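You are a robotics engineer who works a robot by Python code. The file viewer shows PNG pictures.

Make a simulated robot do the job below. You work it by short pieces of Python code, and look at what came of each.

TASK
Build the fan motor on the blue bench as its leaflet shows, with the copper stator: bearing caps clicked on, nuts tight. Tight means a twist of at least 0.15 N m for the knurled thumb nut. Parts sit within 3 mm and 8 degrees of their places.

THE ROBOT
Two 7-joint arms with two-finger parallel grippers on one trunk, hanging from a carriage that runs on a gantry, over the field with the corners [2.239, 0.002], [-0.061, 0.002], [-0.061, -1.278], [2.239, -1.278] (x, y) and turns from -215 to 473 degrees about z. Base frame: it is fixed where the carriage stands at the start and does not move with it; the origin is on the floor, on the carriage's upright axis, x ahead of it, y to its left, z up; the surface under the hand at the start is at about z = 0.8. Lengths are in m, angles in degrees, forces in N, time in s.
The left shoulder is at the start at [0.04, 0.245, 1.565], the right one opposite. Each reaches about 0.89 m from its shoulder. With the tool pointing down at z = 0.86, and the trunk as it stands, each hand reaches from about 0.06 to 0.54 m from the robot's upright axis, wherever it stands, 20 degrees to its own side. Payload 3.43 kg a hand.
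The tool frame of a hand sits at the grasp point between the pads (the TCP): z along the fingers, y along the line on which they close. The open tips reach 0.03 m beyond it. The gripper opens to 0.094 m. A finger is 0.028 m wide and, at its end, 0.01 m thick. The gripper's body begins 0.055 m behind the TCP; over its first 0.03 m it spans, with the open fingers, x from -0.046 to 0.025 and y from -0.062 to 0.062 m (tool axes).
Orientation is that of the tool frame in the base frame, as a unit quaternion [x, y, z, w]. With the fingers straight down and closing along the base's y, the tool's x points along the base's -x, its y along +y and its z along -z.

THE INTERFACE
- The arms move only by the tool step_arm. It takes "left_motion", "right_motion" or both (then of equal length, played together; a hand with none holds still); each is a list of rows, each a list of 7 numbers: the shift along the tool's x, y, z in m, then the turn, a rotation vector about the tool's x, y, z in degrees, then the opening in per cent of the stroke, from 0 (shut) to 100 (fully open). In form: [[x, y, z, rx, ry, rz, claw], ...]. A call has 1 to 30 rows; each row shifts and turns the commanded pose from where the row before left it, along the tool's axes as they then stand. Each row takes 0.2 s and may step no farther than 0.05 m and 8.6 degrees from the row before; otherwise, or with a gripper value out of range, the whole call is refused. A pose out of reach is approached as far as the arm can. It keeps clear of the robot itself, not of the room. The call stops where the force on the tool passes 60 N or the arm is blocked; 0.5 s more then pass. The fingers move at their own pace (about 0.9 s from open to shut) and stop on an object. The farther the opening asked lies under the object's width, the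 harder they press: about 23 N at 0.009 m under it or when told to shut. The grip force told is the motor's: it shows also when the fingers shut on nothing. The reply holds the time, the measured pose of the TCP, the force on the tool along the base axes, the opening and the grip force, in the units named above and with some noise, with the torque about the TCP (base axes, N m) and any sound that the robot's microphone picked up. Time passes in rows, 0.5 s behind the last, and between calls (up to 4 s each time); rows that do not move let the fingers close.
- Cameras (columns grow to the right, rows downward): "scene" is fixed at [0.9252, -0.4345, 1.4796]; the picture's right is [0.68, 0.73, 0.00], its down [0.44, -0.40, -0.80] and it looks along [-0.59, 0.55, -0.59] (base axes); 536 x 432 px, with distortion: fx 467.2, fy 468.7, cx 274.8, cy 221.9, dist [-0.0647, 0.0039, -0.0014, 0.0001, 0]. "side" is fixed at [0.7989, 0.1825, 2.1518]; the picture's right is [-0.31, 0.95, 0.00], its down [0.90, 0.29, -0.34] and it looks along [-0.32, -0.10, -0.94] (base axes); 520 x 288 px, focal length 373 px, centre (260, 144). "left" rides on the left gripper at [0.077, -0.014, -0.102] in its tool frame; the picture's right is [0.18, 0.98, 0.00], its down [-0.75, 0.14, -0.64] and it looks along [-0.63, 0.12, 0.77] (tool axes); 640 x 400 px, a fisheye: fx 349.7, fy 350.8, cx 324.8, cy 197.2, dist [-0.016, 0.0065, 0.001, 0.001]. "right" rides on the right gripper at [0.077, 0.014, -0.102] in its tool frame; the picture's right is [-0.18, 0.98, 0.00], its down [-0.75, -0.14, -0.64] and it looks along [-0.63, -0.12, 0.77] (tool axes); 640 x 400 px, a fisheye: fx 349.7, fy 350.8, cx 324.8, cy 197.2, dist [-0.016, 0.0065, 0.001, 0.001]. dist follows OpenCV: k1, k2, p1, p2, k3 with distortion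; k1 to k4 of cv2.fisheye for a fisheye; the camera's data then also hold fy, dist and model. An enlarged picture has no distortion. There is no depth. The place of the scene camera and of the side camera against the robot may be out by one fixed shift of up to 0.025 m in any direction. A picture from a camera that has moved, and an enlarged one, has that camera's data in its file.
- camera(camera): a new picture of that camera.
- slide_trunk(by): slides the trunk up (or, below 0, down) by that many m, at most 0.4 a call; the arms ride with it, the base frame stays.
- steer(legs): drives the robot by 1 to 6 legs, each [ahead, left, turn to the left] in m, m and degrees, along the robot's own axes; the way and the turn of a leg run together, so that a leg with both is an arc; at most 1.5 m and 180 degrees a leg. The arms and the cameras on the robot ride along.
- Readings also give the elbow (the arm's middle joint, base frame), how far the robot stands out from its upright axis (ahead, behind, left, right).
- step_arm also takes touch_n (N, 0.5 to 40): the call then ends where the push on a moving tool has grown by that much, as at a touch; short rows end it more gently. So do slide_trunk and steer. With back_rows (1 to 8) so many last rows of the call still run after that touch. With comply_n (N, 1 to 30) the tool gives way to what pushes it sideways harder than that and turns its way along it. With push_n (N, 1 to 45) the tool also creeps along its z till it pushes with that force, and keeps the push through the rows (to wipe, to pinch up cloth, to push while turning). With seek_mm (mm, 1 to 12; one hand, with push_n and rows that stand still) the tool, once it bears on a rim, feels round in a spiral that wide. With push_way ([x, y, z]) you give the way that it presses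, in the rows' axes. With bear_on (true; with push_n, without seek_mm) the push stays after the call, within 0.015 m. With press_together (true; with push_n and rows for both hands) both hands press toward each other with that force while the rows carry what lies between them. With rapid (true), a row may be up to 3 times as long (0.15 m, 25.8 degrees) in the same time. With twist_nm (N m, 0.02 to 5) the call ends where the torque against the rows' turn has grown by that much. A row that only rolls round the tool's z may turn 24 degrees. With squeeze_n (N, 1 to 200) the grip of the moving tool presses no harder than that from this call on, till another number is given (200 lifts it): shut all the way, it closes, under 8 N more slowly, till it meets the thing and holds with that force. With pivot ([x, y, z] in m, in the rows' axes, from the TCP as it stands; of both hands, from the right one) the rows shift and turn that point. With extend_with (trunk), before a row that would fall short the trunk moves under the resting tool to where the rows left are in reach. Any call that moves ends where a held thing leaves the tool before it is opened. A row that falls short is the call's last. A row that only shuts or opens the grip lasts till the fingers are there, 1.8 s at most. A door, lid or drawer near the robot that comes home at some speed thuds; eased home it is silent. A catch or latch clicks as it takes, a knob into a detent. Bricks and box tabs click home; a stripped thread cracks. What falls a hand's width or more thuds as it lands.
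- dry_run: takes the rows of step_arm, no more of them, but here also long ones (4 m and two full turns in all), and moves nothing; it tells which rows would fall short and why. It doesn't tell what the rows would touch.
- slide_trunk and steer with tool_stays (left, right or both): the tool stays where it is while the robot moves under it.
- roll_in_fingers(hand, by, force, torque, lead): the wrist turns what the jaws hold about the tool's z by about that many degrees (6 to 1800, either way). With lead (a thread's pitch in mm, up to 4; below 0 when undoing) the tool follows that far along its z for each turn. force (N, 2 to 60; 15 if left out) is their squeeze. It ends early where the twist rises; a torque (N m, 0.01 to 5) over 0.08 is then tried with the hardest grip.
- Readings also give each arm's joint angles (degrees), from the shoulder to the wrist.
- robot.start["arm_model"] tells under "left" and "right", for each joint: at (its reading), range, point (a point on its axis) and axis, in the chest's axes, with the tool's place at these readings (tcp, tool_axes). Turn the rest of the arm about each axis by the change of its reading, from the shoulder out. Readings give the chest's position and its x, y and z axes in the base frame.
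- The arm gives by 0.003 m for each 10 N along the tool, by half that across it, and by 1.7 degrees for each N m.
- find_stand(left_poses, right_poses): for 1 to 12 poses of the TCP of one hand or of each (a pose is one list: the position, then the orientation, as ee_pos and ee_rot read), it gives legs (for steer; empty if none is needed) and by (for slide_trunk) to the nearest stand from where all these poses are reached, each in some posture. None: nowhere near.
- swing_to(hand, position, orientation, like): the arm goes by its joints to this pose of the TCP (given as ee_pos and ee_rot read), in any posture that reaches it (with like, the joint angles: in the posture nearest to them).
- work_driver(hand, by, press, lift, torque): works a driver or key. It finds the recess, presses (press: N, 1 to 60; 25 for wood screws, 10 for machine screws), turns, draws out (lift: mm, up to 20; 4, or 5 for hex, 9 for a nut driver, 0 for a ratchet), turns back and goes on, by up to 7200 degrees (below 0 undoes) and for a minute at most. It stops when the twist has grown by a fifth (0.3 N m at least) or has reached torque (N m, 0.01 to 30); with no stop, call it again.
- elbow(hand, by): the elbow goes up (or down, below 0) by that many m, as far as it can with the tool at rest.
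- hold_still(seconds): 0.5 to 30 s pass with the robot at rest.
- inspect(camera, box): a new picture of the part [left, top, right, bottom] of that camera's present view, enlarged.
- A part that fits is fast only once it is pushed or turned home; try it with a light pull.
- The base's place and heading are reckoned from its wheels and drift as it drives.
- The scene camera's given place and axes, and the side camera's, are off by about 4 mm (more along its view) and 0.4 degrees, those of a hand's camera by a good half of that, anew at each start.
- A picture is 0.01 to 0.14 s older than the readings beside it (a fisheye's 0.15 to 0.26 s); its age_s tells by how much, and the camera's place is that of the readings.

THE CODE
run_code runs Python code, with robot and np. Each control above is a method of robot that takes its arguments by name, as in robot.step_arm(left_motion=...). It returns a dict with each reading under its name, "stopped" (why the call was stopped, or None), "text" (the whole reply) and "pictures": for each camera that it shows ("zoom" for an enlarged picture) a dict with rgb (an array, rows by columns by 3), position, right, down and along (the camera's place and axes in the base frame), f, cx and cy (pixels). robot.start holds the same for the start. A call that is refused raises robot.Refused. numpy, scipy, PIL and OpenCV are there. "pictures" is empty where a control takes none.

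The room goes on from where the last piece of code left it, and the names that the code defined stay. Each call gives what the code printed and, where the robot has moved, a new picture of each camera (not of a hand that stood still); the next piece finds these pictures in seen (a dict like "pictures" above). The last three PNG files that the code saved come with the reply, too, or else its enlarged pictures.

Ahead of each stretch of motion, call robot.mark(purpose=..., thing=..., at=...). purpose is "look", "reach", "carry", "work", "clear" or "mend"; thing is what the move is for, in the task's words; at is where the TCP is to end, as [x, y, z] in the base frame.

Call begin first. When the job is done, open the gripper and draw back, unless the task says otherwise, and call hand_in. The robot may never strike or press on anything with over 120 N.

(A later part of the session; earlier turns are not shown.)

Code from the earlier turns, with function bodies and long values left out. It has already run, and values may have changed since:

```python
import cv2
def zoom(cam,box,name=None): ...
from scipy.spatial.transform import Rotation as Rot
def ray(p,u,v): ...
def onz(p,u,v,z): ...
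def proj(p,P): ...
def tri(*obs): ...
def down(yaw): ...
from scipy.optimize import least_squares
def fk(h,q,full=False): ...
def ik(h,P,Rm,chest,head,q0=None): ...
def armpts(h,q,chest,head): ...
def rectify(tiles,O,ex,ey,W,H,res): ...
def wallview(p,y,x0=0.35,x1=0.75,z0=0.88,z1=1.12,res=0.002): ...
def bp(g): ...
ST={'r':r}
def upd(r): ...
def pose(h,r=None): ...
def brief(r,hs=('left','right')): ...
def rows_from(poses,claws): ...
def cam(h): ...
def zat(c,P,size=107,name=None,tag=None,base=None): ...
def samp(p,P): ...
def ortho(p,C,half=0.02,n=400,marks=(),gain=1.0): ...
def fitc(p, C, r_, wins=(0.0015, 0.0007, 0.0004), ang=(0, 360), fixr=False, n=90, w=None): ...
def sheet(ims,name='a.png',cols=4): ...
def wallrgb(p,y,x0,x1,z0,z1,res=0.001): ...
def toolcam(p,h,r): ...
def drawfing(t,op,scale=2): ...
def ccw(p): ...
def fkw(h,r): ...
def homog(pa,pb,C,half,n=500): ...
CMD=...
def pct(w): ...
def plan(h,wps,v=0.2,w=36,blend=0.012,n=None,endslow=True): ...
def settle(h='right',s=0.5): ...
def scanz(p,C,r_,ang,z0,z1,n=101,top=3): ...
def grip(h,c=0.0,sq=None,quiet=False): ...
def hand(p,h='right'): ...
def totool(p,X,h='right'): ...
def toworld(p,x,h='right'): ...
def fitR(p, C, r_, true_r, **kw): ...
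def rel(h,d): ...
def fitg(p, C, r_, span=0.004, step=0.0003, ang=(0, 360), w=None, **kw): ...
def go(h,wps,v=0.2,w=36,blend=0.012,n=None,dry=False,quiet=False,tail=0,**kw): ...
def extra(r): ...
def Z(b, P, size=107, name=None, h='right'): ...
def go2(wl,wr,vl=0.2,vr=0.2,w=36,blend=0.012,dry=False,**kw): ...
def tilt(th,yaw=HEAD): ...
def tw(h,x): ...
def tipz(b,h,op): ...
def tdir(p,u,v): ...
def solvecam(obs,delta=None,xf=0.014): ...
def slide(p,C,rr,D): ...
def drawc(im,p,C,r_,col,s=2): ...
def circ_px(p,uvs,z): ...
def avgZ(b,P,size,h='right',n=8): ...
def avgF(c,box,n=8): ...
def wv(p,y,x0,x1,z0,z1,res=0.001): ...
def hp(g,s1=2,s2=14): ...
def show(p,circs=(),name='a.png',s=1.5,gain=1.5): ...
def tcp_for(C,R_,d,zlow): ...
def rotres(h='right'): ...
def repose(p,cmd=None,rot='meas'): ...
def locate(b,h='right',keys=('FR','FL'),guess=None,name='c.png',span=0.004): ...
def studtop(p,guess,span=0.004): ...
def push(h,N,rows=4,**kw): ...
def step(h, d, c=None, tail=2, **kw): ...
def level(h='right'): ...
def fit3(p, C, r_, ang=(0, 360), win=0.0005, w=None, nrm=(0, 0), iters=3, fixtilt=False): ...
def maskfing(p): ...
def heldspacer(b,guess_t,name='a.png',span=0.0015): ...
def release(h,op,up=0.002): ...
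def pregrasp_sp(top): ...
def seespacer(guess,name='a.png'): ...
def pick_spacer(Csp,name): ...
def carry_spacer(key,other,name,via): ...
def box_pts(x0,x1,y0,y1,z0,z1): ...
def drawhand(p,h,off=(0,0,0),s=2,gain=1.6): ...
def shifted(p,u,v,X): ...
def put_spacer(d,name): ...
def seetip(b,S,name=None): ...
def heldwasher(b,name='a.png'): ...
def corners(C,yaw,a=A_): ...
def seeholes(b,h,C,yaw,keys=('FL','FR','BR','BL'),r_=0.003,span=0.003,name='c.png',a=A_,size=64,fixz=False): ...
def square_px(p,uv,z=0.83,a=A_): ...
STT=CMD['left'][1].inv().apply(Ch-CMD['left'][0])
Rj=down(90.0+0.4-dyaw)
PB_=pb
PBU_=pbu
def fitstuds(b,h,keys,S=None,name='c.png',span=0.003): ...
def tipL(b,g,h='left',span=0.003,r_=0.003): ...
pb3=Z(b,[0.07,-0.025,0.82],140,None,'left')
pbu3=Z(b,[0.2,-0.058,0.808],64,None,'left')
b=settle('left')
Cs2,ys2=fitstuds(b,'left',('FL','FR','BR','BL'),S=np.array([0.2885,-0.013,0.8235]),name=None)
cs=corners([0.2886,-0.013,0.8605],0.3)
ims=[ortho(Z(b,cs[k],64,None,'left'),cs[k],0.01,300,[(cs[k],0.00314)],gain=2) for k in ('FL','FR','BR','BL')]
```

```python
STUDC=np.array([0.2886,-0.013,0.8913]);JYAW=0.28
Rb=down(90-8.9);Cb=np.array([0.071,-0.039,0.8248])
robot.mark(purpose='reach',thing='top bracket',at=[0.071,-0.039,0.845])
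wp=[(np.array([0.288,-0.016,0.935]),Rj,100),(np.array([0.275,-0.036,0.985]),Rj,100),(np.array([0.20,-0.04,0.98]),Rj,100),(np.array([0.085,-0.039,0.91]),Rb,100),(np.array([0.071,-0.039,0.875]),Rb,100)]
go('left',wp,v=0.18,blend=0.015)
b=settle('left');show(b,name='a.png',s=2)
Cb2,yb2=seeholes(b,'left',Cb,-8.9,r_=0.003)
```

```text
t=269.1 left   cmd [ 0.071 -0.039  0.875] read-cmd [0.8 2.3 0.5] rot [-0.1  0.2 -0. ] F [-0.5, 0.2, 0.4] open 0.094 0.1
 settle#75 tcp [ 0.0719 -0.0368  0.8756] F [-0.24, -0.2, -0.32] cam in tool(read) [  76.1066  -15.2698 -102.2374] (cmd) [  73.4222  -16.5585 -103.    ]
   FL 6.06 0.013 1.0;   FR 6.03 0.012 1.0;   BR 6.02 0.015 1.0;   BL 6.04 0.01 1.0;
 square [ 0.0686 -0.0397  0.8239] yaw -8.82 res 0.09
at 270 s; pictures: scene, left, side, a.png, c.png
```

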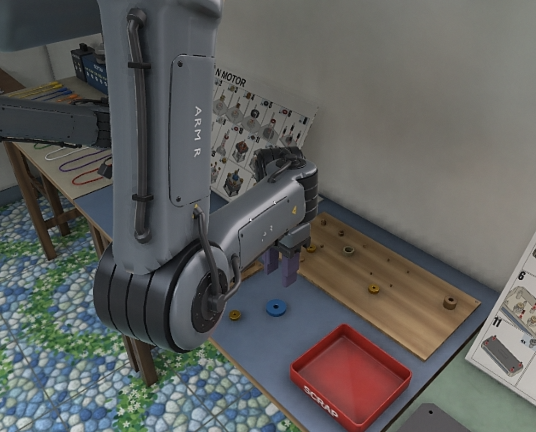

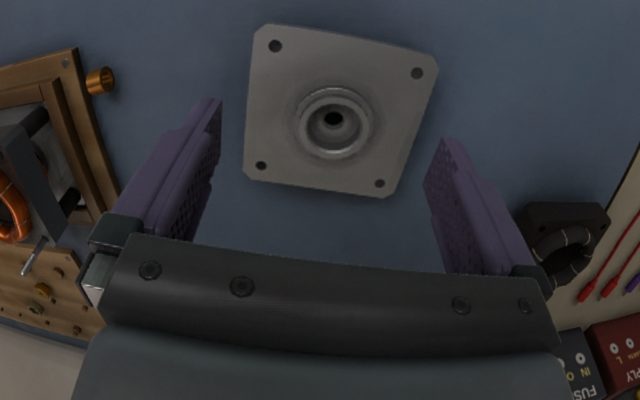

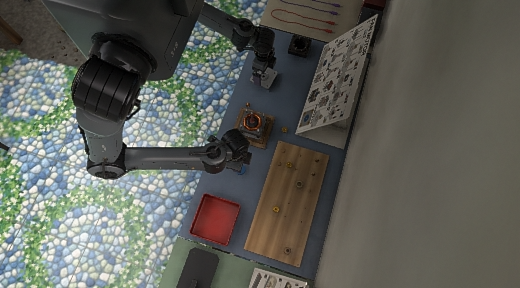

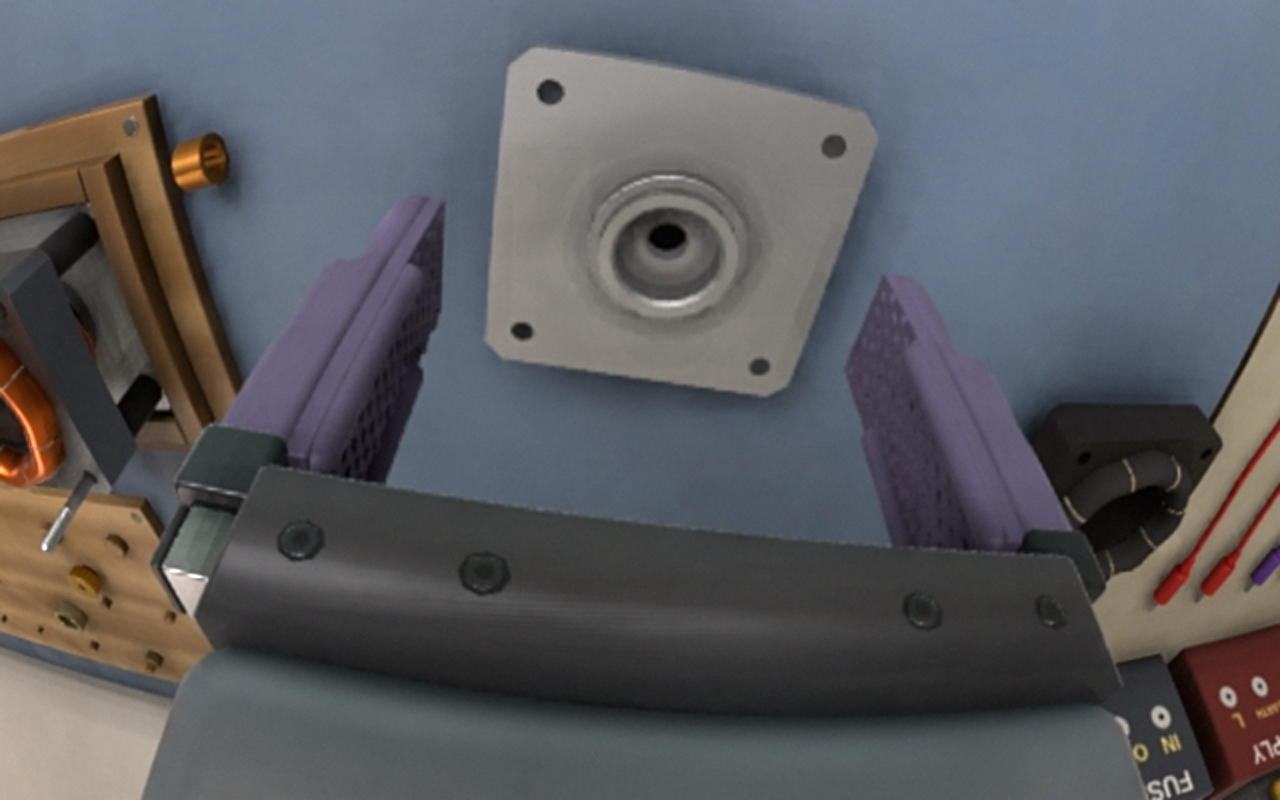

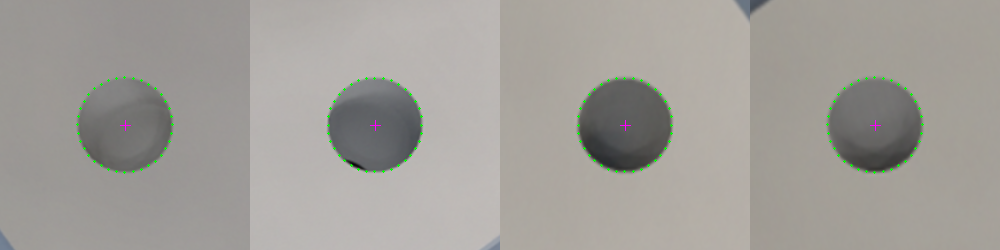

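```python
pbu4=Z(b,[0.2,-0.058,0.808],64,'b.png','left')
Rb=down(90+yb2)
go('left',[(np.array([Cb2[0]+0.0003,Cb2[1],Cb2[2]+0.0205]),Rb,pct(0.091))],v=0.08)
r=grip('left',0,200)
b=settle('left');show(b,name='a.png',s=2)
Cb3,yb3=seeholes(b,'left',Cb2,yb2,r_=0.003)
print('in tool',CMD['left'][1].inv().apply(Cb3-CMD['left'][0])*1000,rotres('left'))
```

```text
t=270.9 left   cmd [ 0.0689 -0.0397  0.8444] read-cmd [0.5 1.3 0.1] rot [ 0.2 -0.1 -0.1] F [-0.3, 0.9, -0.3] open 0.0908 0.0
t=272.0 stopped=None
 left pos [0.0694, -0.0385, 0.8445] rot [-0.65, 0.76, 0.001, 0.001] F [0.1, 0.0, 0.3] T [0.06, -0.01, 0.02] open 0.0855 grip 22.9 q [-32.5, -3.1, 2.2, 100.8, 3.6, -67.9, -16.5]
 > left joints allow a turn about the tool's z of: [310.0, -20.0]
 settle#76 tcp [ 0.0694 -0.0385  0.8445] F [0.2, -0.35, 0.73] cam in tool(read) [  77.1779  -13.9607 -103.2211] (cmd) [  76.2491  -14.1969 -103.0756]
   FL 6.06 0.01 1.0;   FR 6.03 0.01 1.0;   BR 6.02 0.014 1.0;   BL 6.05 0.014 1.0;
 square [ 0.0692 -0.0388  0.8232] yaw -8.81 res 0.09
in tool [-0.9176 -0.2384 21.1833] (array([ 0.16, -0.01, -0.1 ]), array([ 0.35, -0.31, -0.21]))
at 273 s; pictures: scene, left, side, b.png, a.png, c.png
```

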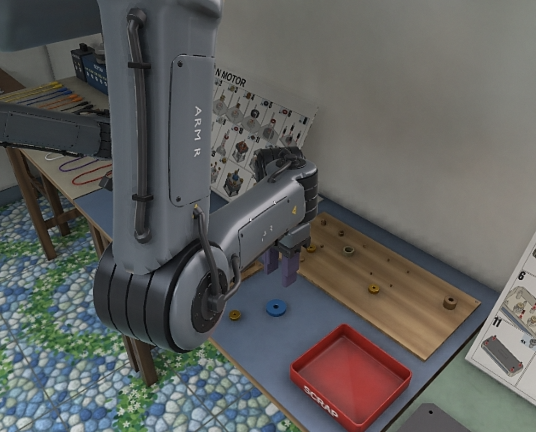

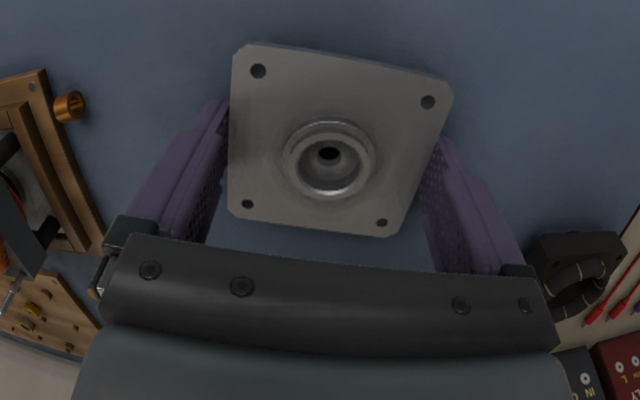

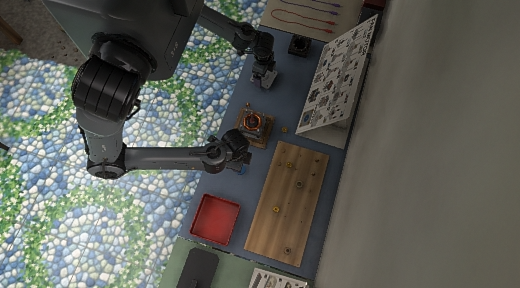

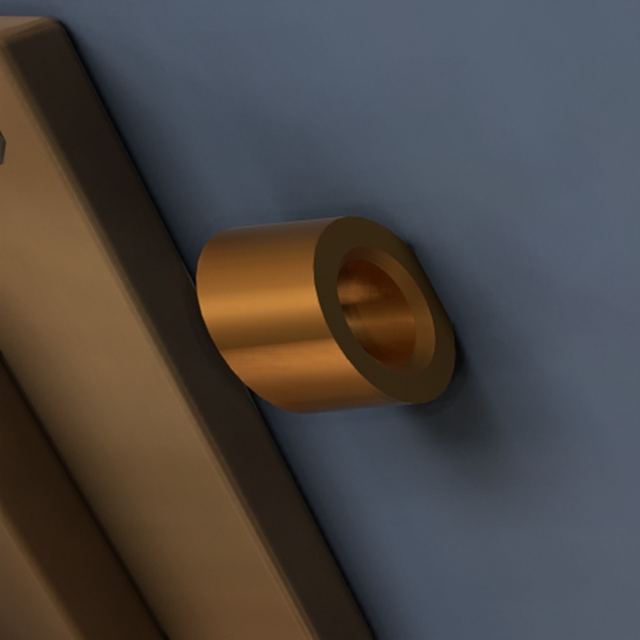

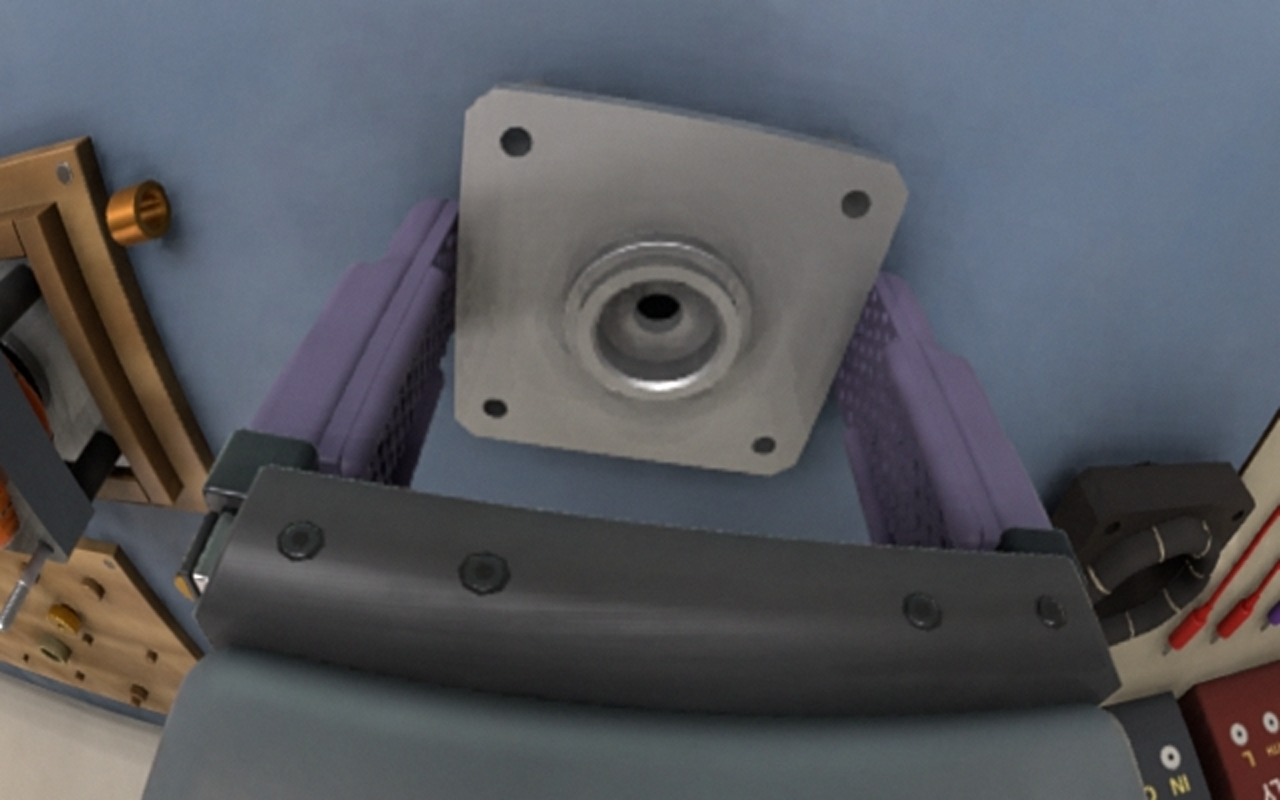

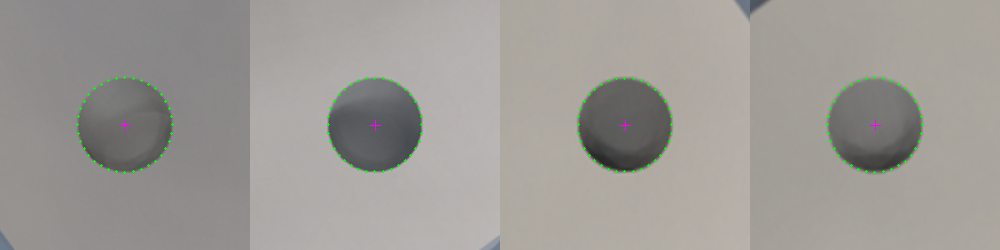

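```python
BRT=CMD['left'][1].inv().apply(Cb3-CMD['left'][0]);dyb=yb3-yb2
pbu5=Z(b,[0.2,-0.058,0.808],64,None,'left')
pc=Z(b,Cb3,110,None,'left');BRHOLE=pc
Rj=down(90+JYAW-dyb)
robot.mark(purpose='carry',thing='top bracket',at=[0.2886,-0.013,0.905])
go('left',[(np.array([0.072,-0.039,0.88]),Rb,0),(np.array([0.15,-0.02,0.985]),Rj,0),(np.array([0.195,-0.014,0.992]),Rj,0)],v=0.18,blend=0.02)
b=settle('left');show(b,name='a.png',s=2)
Cs,ys=fitstuds(b,'left',('FL','FR'),S=np.array([0.2886,-0.013,0.8235]),name=None,span=0.004)
tp,im,p=tipL(b,Cs+[-0.001,-0.0005,0.0502],r_=0.0028);print('tip-studs',(tp-Cs)*1000)
sheet([im,ortho(pc,Cb3+[0,0,0.0],0.02,300,[(Cb3,0.005)],gain=1.6)],'c.png',2)
```

```text
t=274.6 left   cmd [ 0.195 -0.014  0.992] read-cmd [1.5 1.7 2.4] rot [-0.2  0.1 -0.1] F [-0.6, -0.4, -1.8] open 0.0855 22.6
 settle#77 tcp [ 0.1969 -0.0123  0.9942] F [0.17, 0.19, -1.58] cam in tool(read) [  75.5861  -14.3414 -102.5138] (cmd) [  73.7764  -16.2571 -104.8   ]
   FL [ 0.2532 -0.0467  0.8913] 2.92 0.017 1.0
   FR [ 0.3181 -0.0464  0.8913] 2.92 0.018 1.0
 studs square [ 0.2859 -0.0136  0.8901] yaw 0.26 res 0.12
  tip [ 0.2854 -0.0134  0.9403] 5.4 0.047 0.8
tip-studs [-0.557  0.159 50.2  ]
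at 275 s; pictures: scene, left, side, a.png, c.png
```

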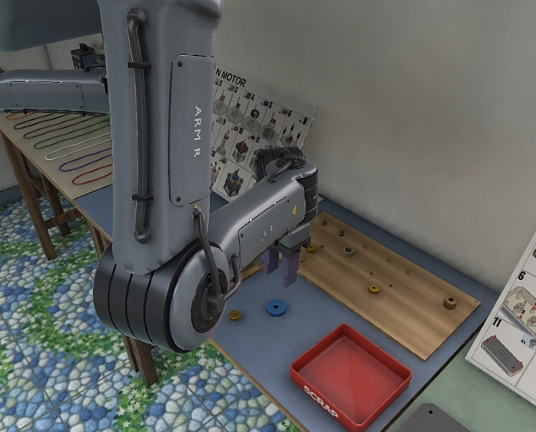

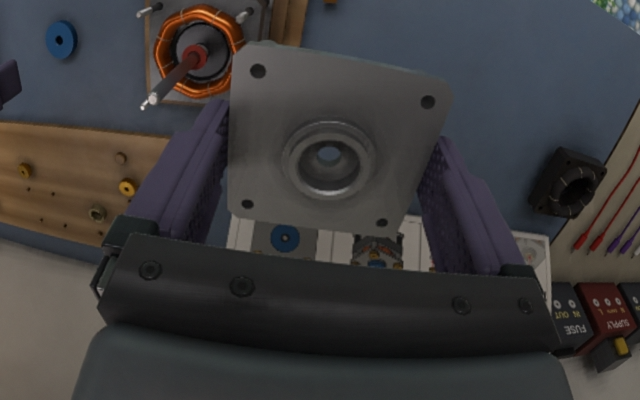

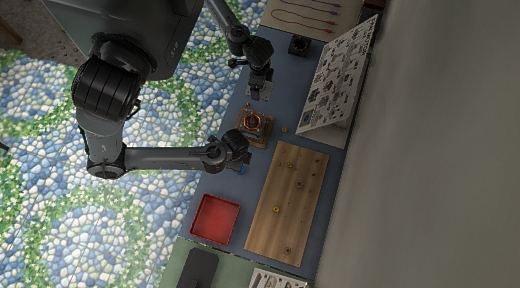

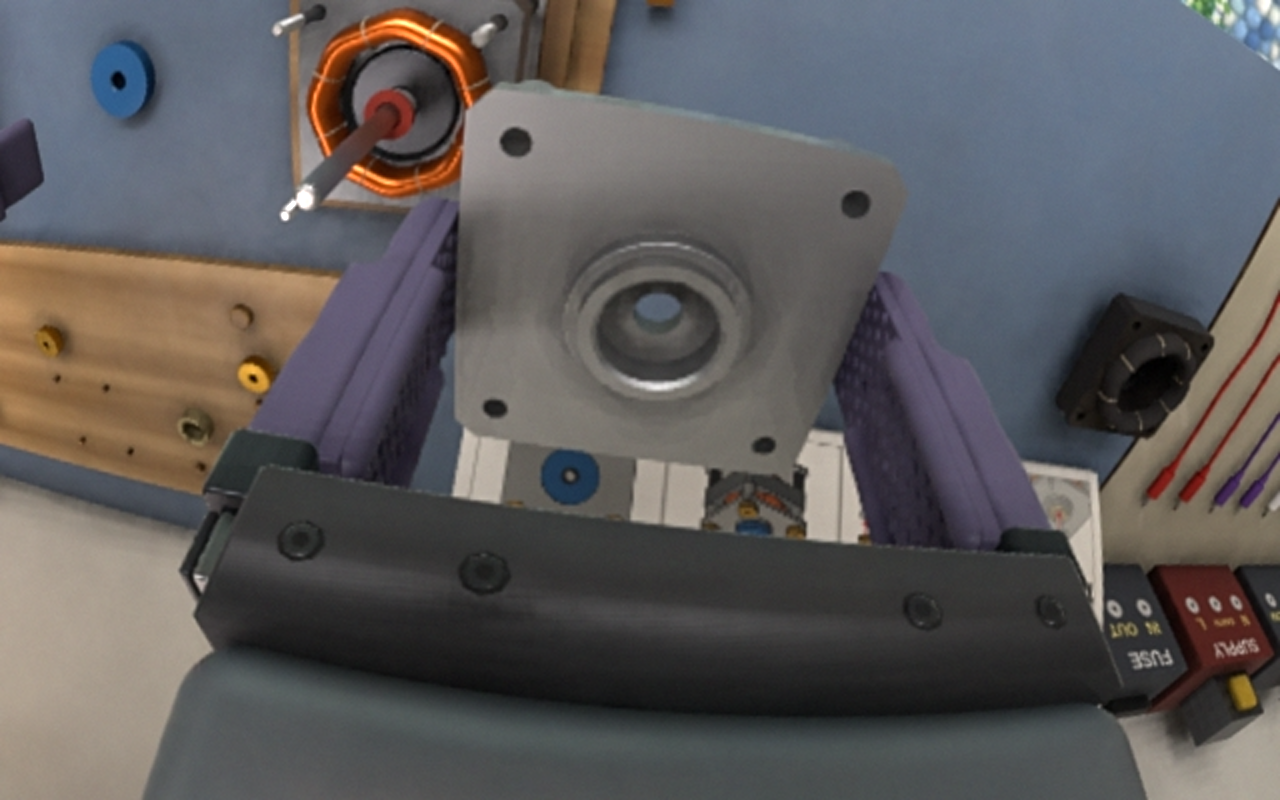

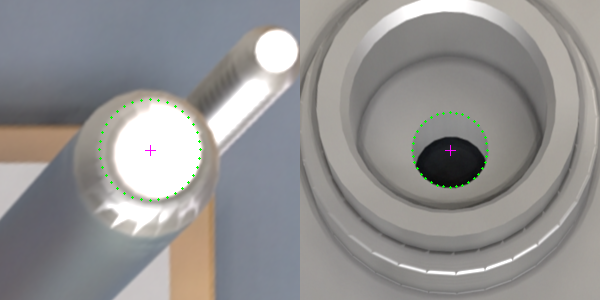

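```python
TIP_S=tp-Cs
go('left',[(np.array([0.2865,-0.0139,0.992]),Rj,0),(np.array([0.2874,-0.0139,0.974]),Rj,0)],v=0.14,blend=0.008)
b=settle('left');show(b,name='a.png',s=2)
Ch,yh=seeholes(b,'left',tw('left',BRT),0.3,name=None)
print('in tool',CMD['left'][1].inv().apply(Ch-CMD['left'][0])*1000)
Cs,ys=fitstuds(b,'left',('FL','FR'),S=np.array([0.2878,-0.013,0.8235]))
print('delta',(Cs-Ch)*1000,ys-yh,rotres('left'))
```

```text
t=276.7 left   cmd [ 0.2874 -0.0139  0.974 ] read-cmd [0.8 0.4 0. ] rot [-0.1  0.1 -0.1] F [0.3, 0.1, -2.3] open 0.0855 22.4
 settle#78 tcp [ 0.2883 -0.0137  0.9744] F [0.14, -0.09, -1.32] cam in tool(read) [  75.9875  -14.74   -102.7138] (cmd) [  75.6736  -15.6483 -103.2   ]
   FL 6.1 0.012 1.0;   FR 6.07 0.01 1.0;   BR 6.03 0.015 1.0;   BL 6.06 0.015 1.0;
 square [ 0.2876 -0.013   0.9526] yaw 0.18 res 0.18
in tool [-0.941  -0.1559 21.4038]
   FL [ 0.2547 -0.046   0.8913] 2.93 0.013 0.98
   FR [ 0.3203 -0.0457  0.8913] 2.93 0.014 0.98
 studs square [ 0.2874 -0.0133  0.8918] yaw 0.28 res 0.05
delta [ -0.1434  -0.3157 -60.7466] 0.09656313084786669 (array([-0.08,  0.08, -0.1 ]), array([ 0.04, -0.12, -0.3 ]))
at 277 s; pictures: scene, left, side, a.png, c.png
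```

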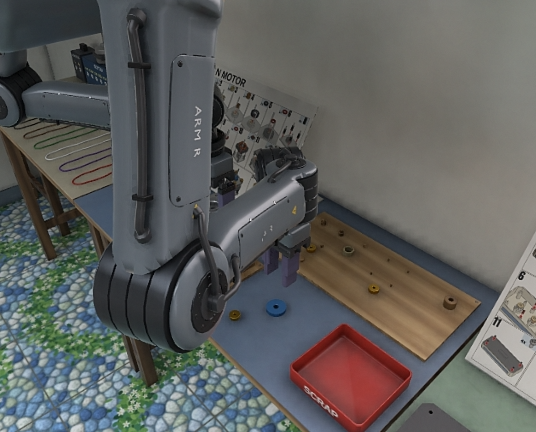

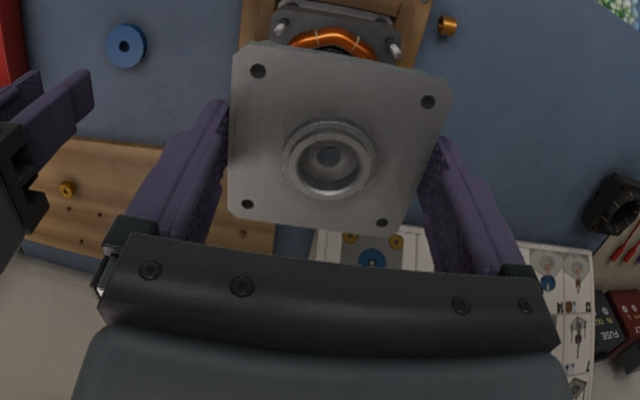

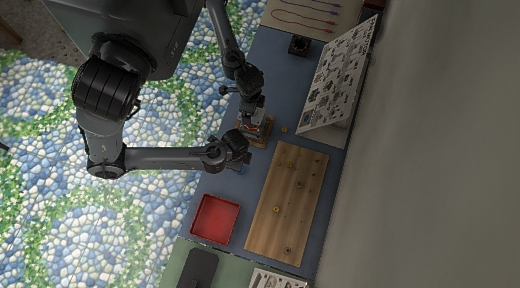

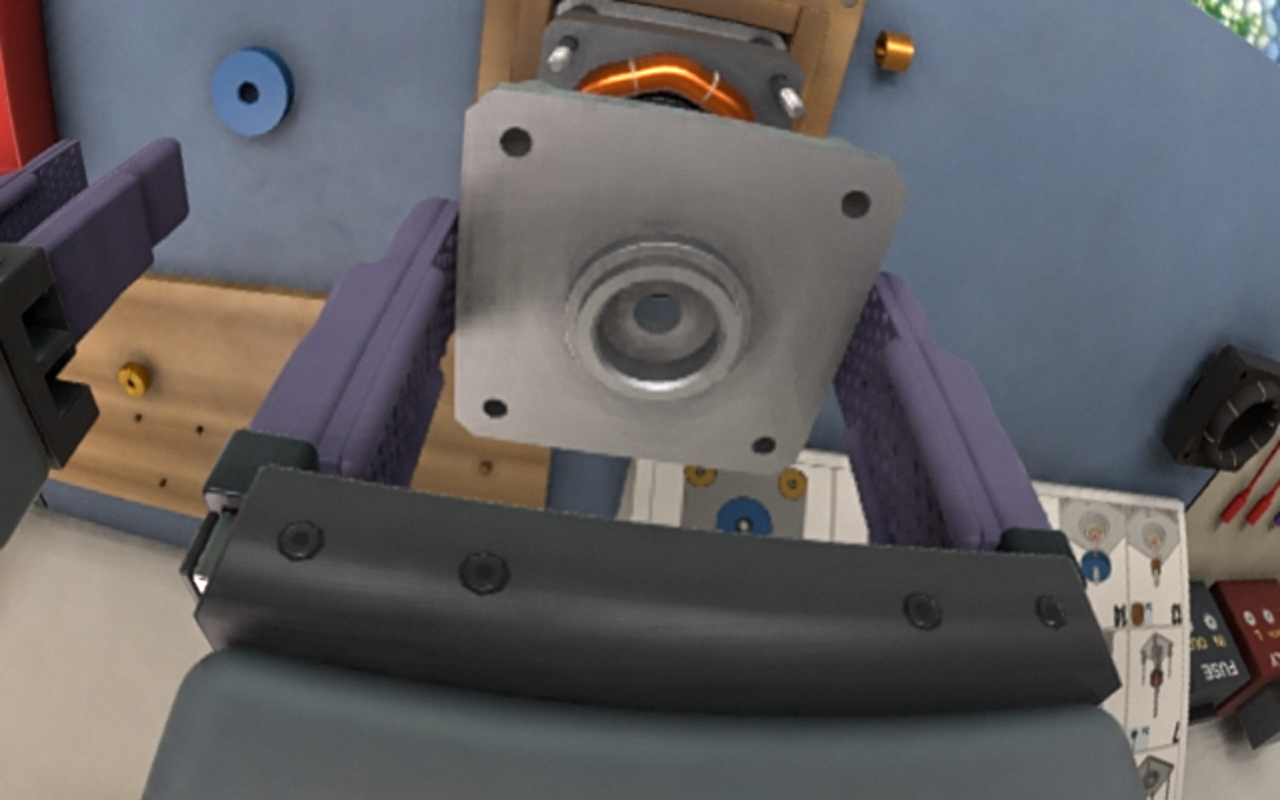

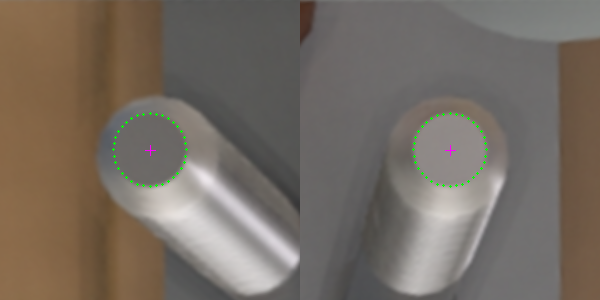

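```python
go('left',[(np.array([0.2877,-0.0141,0.937]),Rj,0),(np.array([0.2883,-0.0139,0.900]),Rj,0)],v=0.025,touch_n=5,tail=2)
b=settle('left');show(b,name='a.png',s=2);print(ST['r']['left_ft_torque'])
zoom('right',[480,0,640,160],'b.png')
```

```text
t=281.1 left STOP: stopped in row 17 (left hand): the force on the tool changed by as much as was asked; the commanded pose now lies on the row's line, as far along as the tool got cmd [ 0.2882 -0.0139  0.9033] read-cmd [1.7 1.4 0. ] rot [-0.3  0.2 -0.1] F [-1.4, -1.2, -1.0] open 0.0855 23.2
 settle#79 tcp [ 0.2894 -0.0124  0.903 ] F [-0.35, -1.21, -1.23] cam in tool(read) [  76.6822  -14.0364 -103.9957] (cmd) [  74.7539  -15.2056 -104.0231]
[-0.07, -0.03, 0.02]
at 282 s; pictures: scene, left, side, a.png, b.png
```

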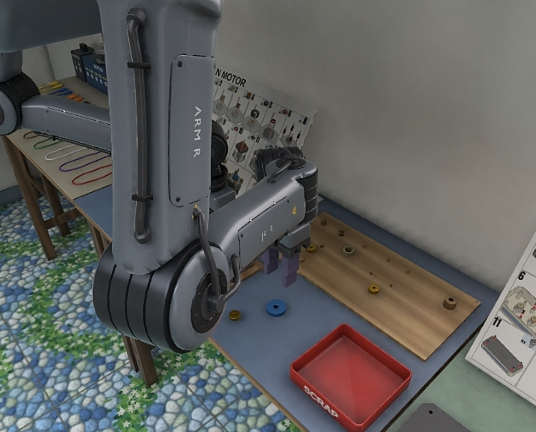

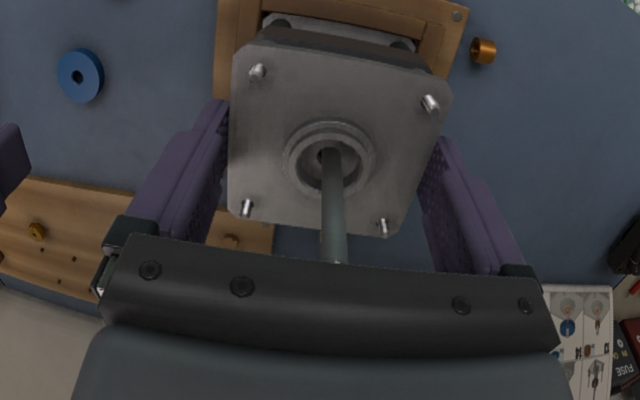

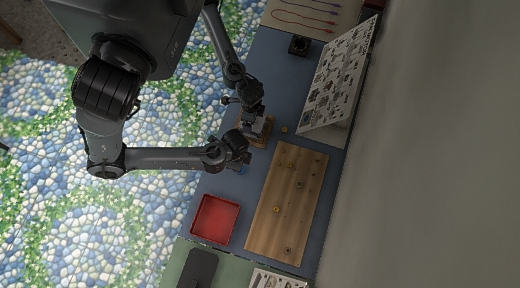

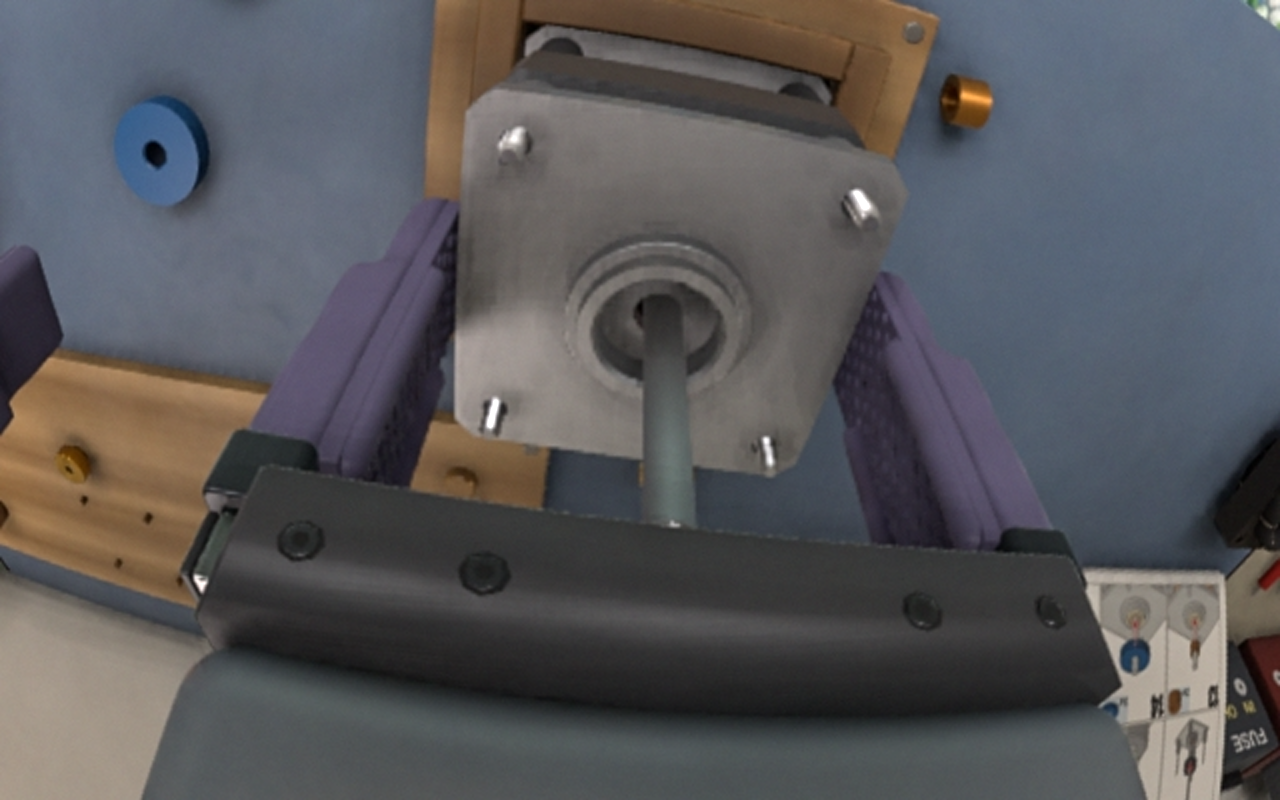

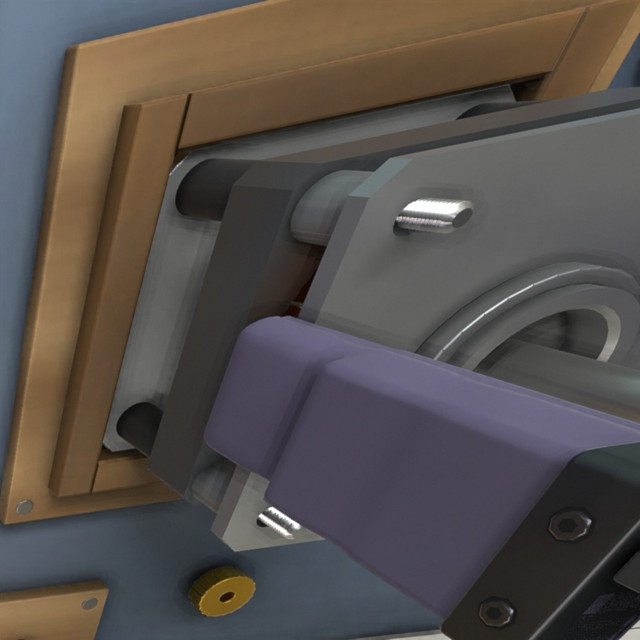

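```python
robot.mark(purpose='clear',thing='top bracket',at=[0.288,-0.014,0.903])
r=grip('left',100,quiet=True)
b=settle('left');show(b,name='a.png',s=2)
Cs,ys=fitstuds(b,'left',('FL','FR','BR','BL'),S=np.array([0.2880,-0.0138,0.8235]),name='c.png')
p=Z(b,Cs+[0,0,0.0],120,None,'left');PSEAT=p
ims=[]
for dz in (0.0,0.0015,0.003):
    c,rr,e,sh=fitg(p,Cs+[0,0,dz],0.0134,span=0.002,ang=(120,420),wins=(0.0005,0.0003));print(dz,(c-Cs)*1000,rr*2000,e,sh);ims.append(ortho(p,c,0.022,400,[(c,rr)],gain=1.5))
sheet(ims,'b.png',3)
pbu6=Z(b,[0.2,-0.058,0.808],64,None,'left')
```

```text
settle#80 tcp [ 0.2903 -0.012   0.9043] F [-0.07, 0.13, 0.39] cam in tool(read) [  77.0713  -13.6386 -101.6935] (cmd) [  74.7562  -15.7056 -103.0231]
   FL [ 0.255  -0.0474  0.8913] 2.98 0.021 0.98
   FR [ 0.3207 -0.0472  0.8913] 2.93 0.017 0.98
   BR [0.3203 0.0184 0.8913] 2.95 0.017 0.94
   BL [0.2546 0.0182 0.8913] 2.97 0.023 0.88
 studs square [ 0.2877 -0.0148  0.8917] yaw 0.26 res 0.1
0.0 [ 0.304  -0.3451  0.    ] 26.508967852757735 0.018040375189023496 0.9888888888888889
0.0015 [ 0.5406 -1.357   1.5   ] 26.15704991840138 0.01662385438421475 0.9888888888888889
0.003 [-1.2787 -1.2962  3.    ] 26.89970637218166 0.14475274606081007 0.5222222222222223
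at 283 s; pictures: scene, left, side, a.png, c.png, b.png
```

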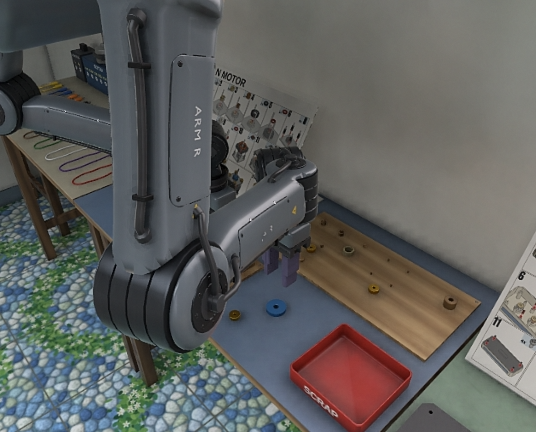

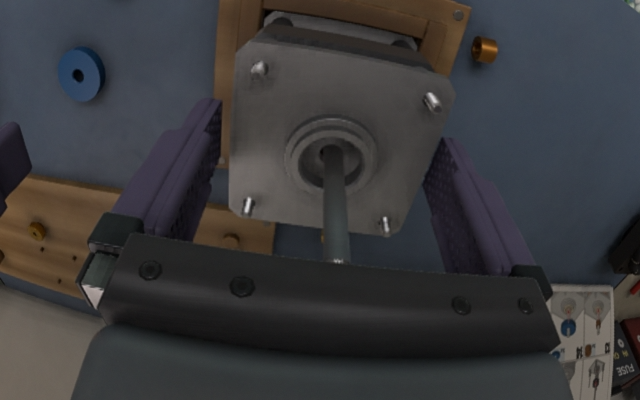

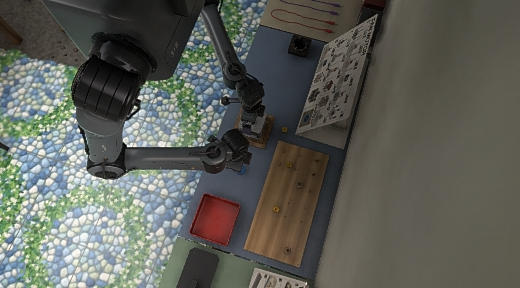

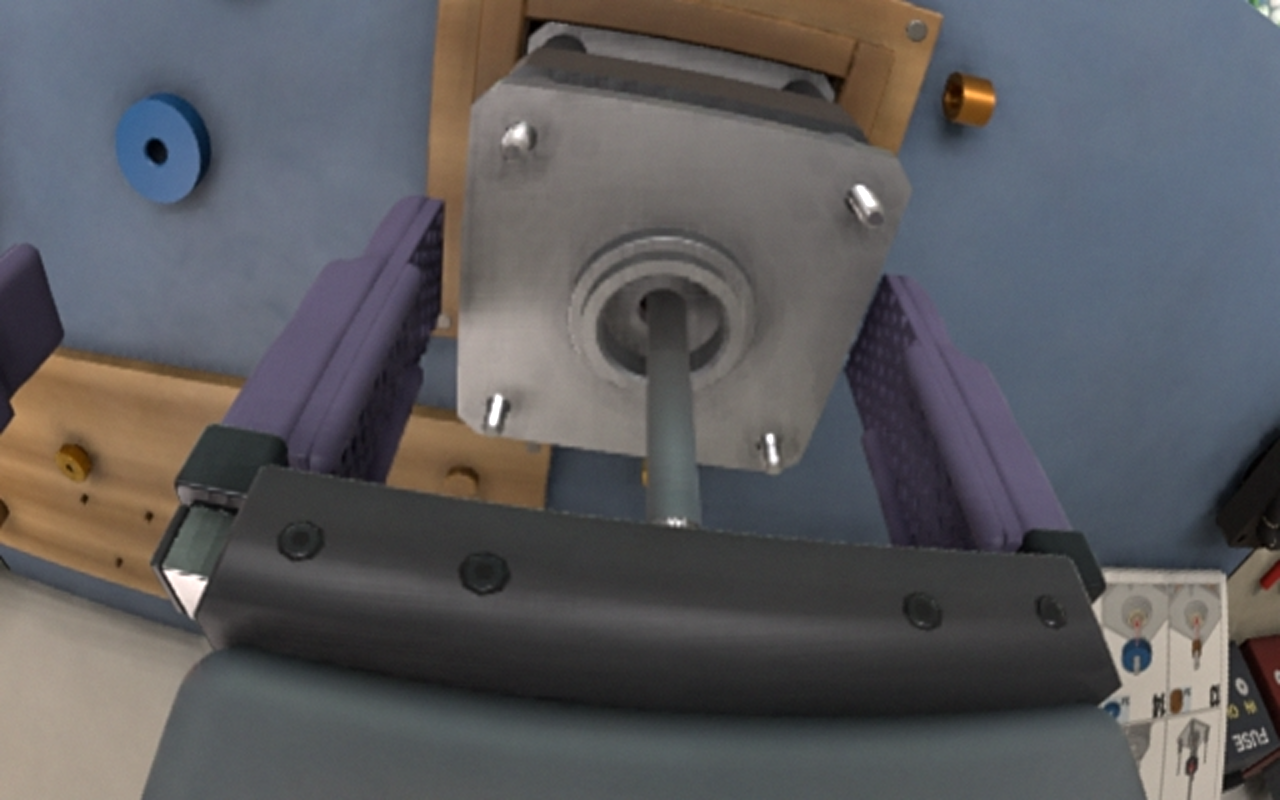

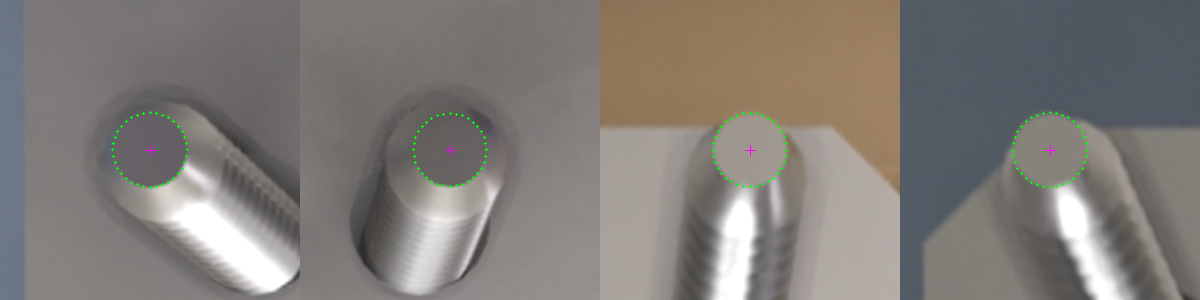

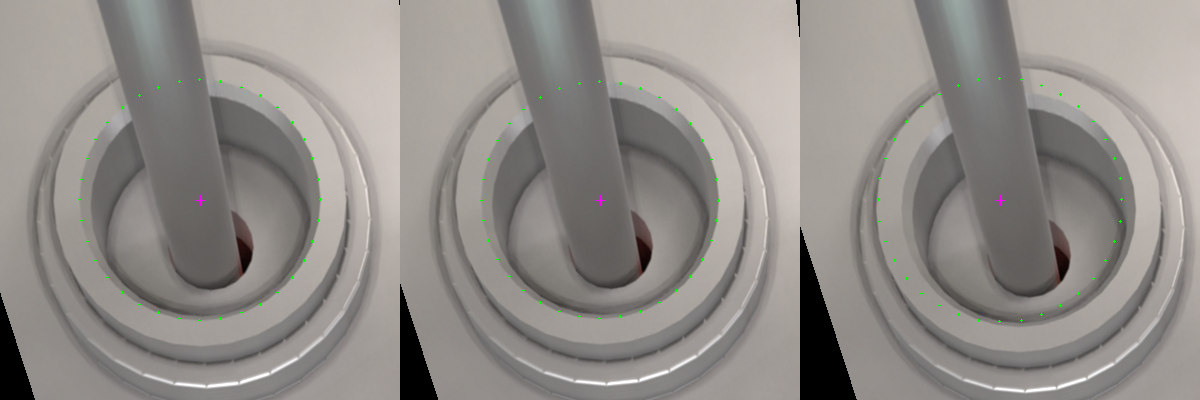

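```python
def circ3(C,ax,r_,n=120):
    ax=np.array(ax,float)/np.linalg.norm(ax);u=np.cross(ax,[0,0,1.]) if abs(ax[2])<0.9 else np.cross(ax,[1.,0,0]);u/=np.linalg.norm(u);v=np.cross(ax,u)
    a=np.linspace(0,2*np.pi,n,endpoint=False);return np.array(C)+r_*(np.cos(a)[:,None]*u+np.sin(a)[:,None]*v)
RB_,HB_=0.00782,0.0108
def bushres(x,obs):
    ax=np.array([np.cos(np.radians(x[3])),np.sin(np.radians(x[3])),0]);out=[]
    for p,sg,pts in obs:
        uv=proj(p,circ3(x[:3]+sg*ax*HB_/2,ax,RB_,720))
        for q in pts: out.append(np.linalg.norm(uv-q,axis=1).min()/p['f']*200)
    return out
obs=[(pbu4,-1,[(350,216),(456,352),(415,404),(313,265),(400,250),(350,370)]),(pbu4,1,[(197,285),(235,227),(225,355)]),
     (pbu3,1,[(260,215),(274,255),(255,340),(215,407),(194,370),(220,265)]),(pbu3,-1,[(388,258),(368,350),(333,408)])]
s=least_squares(bushres,[0.2,-0.058,0.808,0],args=(obs,),x_scale=[1e-3]*3+[1],diff_step=None,method='lm');
from scipy.optimize import minimize
best=None
for y0 in (-15,0,15):
    m=minimize(lambda z:np.sum(np.square(bushres(np.r_[z[:3]/1000,z[3]],obs))),[200,-58,808,y0],method='Nelder-Mead',options=dict(xatol=0.01,fatol=1e-5,maxiter=3000,initial_simplex=np.array([200,-58,808,y0])+np.vstack([np.zeros(4),np.eye(4)*4])))
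    print(m.x.round(2),round(m.fun,3))
    if best is None or m.fun<best.fun: best=m
BU=np.r_[best.x[:3]/1000,best.x[3]]
def drawbush(p,x,s=1):
    im=p['rgb'].copy();ax=np.array([np.cos(np.radians(x[3])),np.sin(np.radians(x[3])),0])
    for sg in(-1,1):
        for u,v in proj(p,circ3(x[:3]+sg*ax*HB_/2,ax,RB_,60)): cv2.circle(im,(int(round(u)),int(round(v))),1,(0,255,0),-1)
    return im
sheet([drawbush(p,BU) for p in (PBU_,pbu3,pbu4,pbu5)],'a.png',2)
```

```text
[202.  -60.5 807.4   7.4] 2.648
[202.   -60.5  807.4    7.47] 2.648
[202.   -60.5  807.39   7.41] 2.648
at 283 s; pictures: a.png
```

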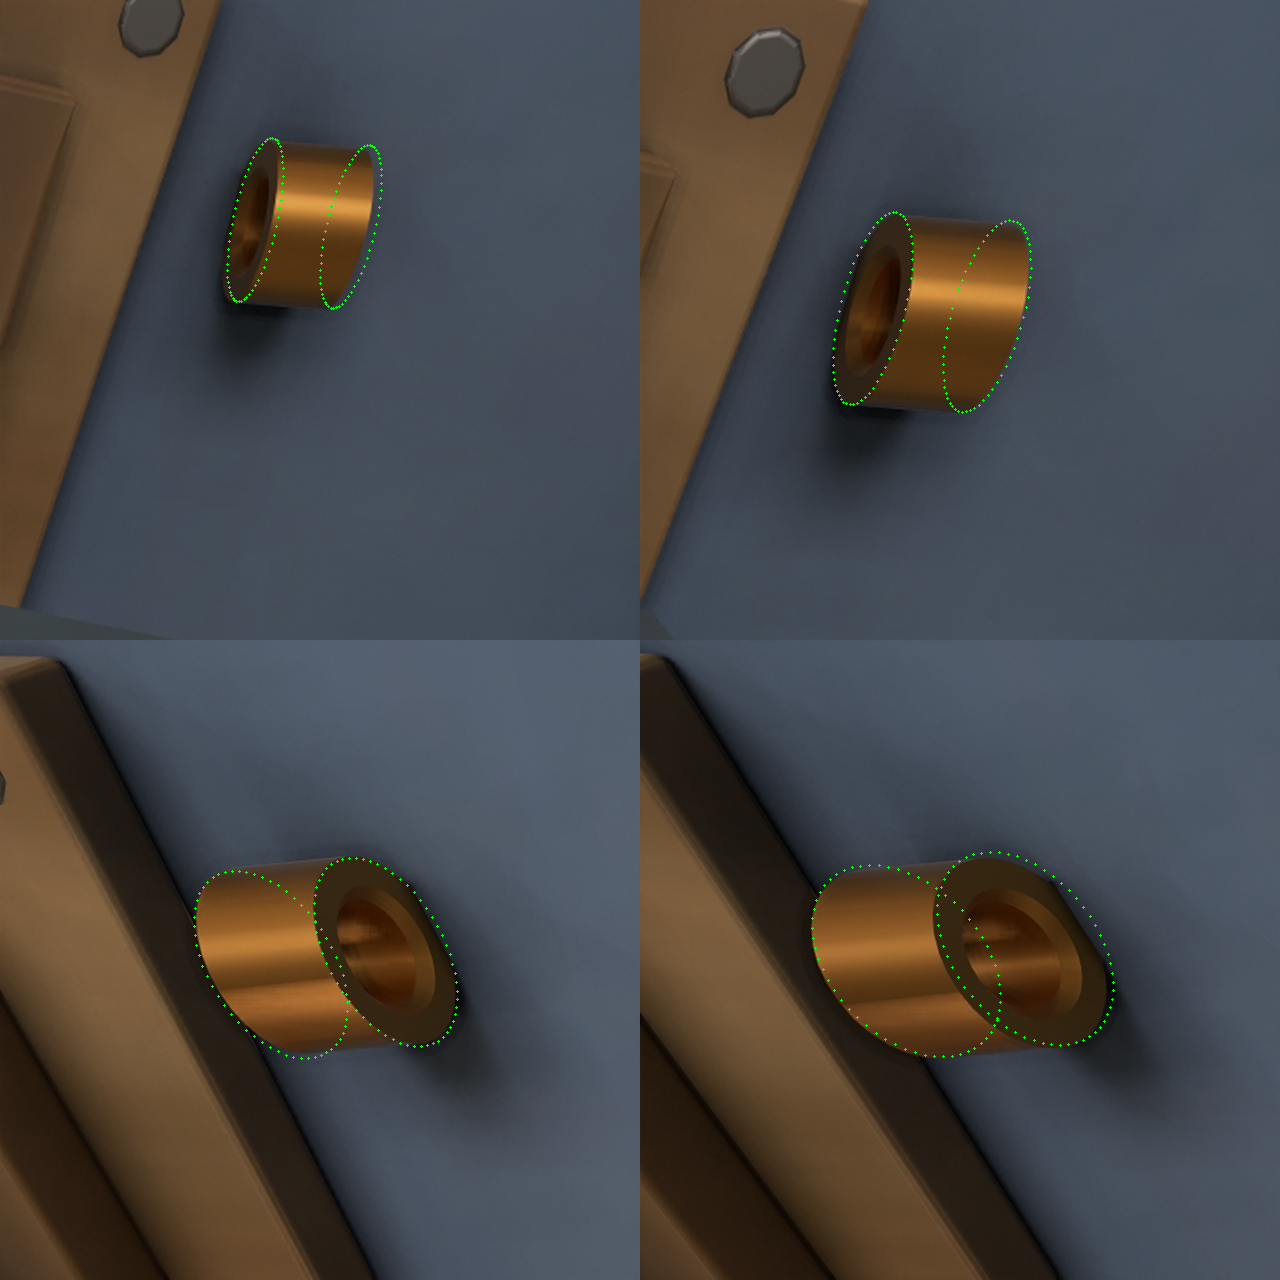

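```python
print(onz(pbu3,228,2,0.808),onz(pbu3,2,595,0.808))
am=robot.start['arm_model']['left'];print(am if not isinstance(am,dict) else {k:(v if k!='joints' else [j['range'] for j in v]) for k,v in am.items()})
def Rpick(th,yaw=BU[3]): return Rot.from_euler('z',yaw,degrees=True)*Rot.from_euler('y',-th,degrees=True)*down(180)
for th in (45,55):
    Rp=Rpick(th);P=BU[:3]-Rp.apply([-0.009,0,0.025])
    wp=[(np.array([0.288,-0.016,0.95]),Rj,100),(np.array([0.27,-0.04,0.985]),Rj,100),(P+[-0.03,0,0.06],Rp,35),(P,Rp,35)]
    print(th,P);go('left',wp,v=0.24,w=42,dry=True)
```

```text
[ 0.2187 -0.0819  0.808 ] [ 0.2184 -0.0319  0.808 ]
{'at': [-26.46, -2.42, 6.23, 127.38, 3.29, -100.84, -9.89], 'range': [[-66.0, 170.0], [-23.0, 147.0], [-147.0, 147.0], [2.0, 144.0], [-84.0, 84.0], [-115.0, 115.0], [-172.0, 172.0]], 'point': [[0.04, 0.1732, 0.0], [0.04, 0.2462, 0.0], [-0.0053, 0.2419, -0.0909], [-0.0831, 0.2353, -0.317], [0.1989, 0.2679, -0.2946], [0.2745, 0.2811, -0.2799], [0.2746, 0.2811, -0.3349]], 'axis': [[0.0, -1.0, 0.0], [0.8952, 0.0, -0.4456], [0.4452, 0.0422, 0.8944], [0.1158, -0.9932, -0.0108], [-0.1853, -0.0323, 0.9822], [0.1717, -0.9851, 0.0], [0.0, 0.0, 1.0]], 'slides': [False, False, False, False, False, False, False], 'tcp': [0.2746, 0.2811, -0.4699], 'tool_axes': [[-1.0, 0.0, 0.0], [0.0, 1.0, 0.0], [0.0, 0.0, -1.0]]}
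45 [ 0.1908 -0.062   0.8314]
18 left hand would fall short: row 8, 9, 10, 11, 12, 13, 14, 15, 16, 17, 18 (row 8: the arm would meet the robot's body; short by 0.004 m and 3.0 degrees; another posture of the arm reaches the last pose; with extend_with the robot looks for a place from which the rows are in reach)
55 [ 0.1868 -0.0625  0.8291]
19 left hand would fall short: row 9, 10, 11, 12, 13, 14, 15, 16, 17, 18, 19 (row 9: the arm would meet the robot's body; short by 0.01 m and 7.0 degrees; another posture of the arm reaches the last pose; with extend_with the robot looks for a place from which the rows are in reach)
at 283 s; pictures: scene, side
```

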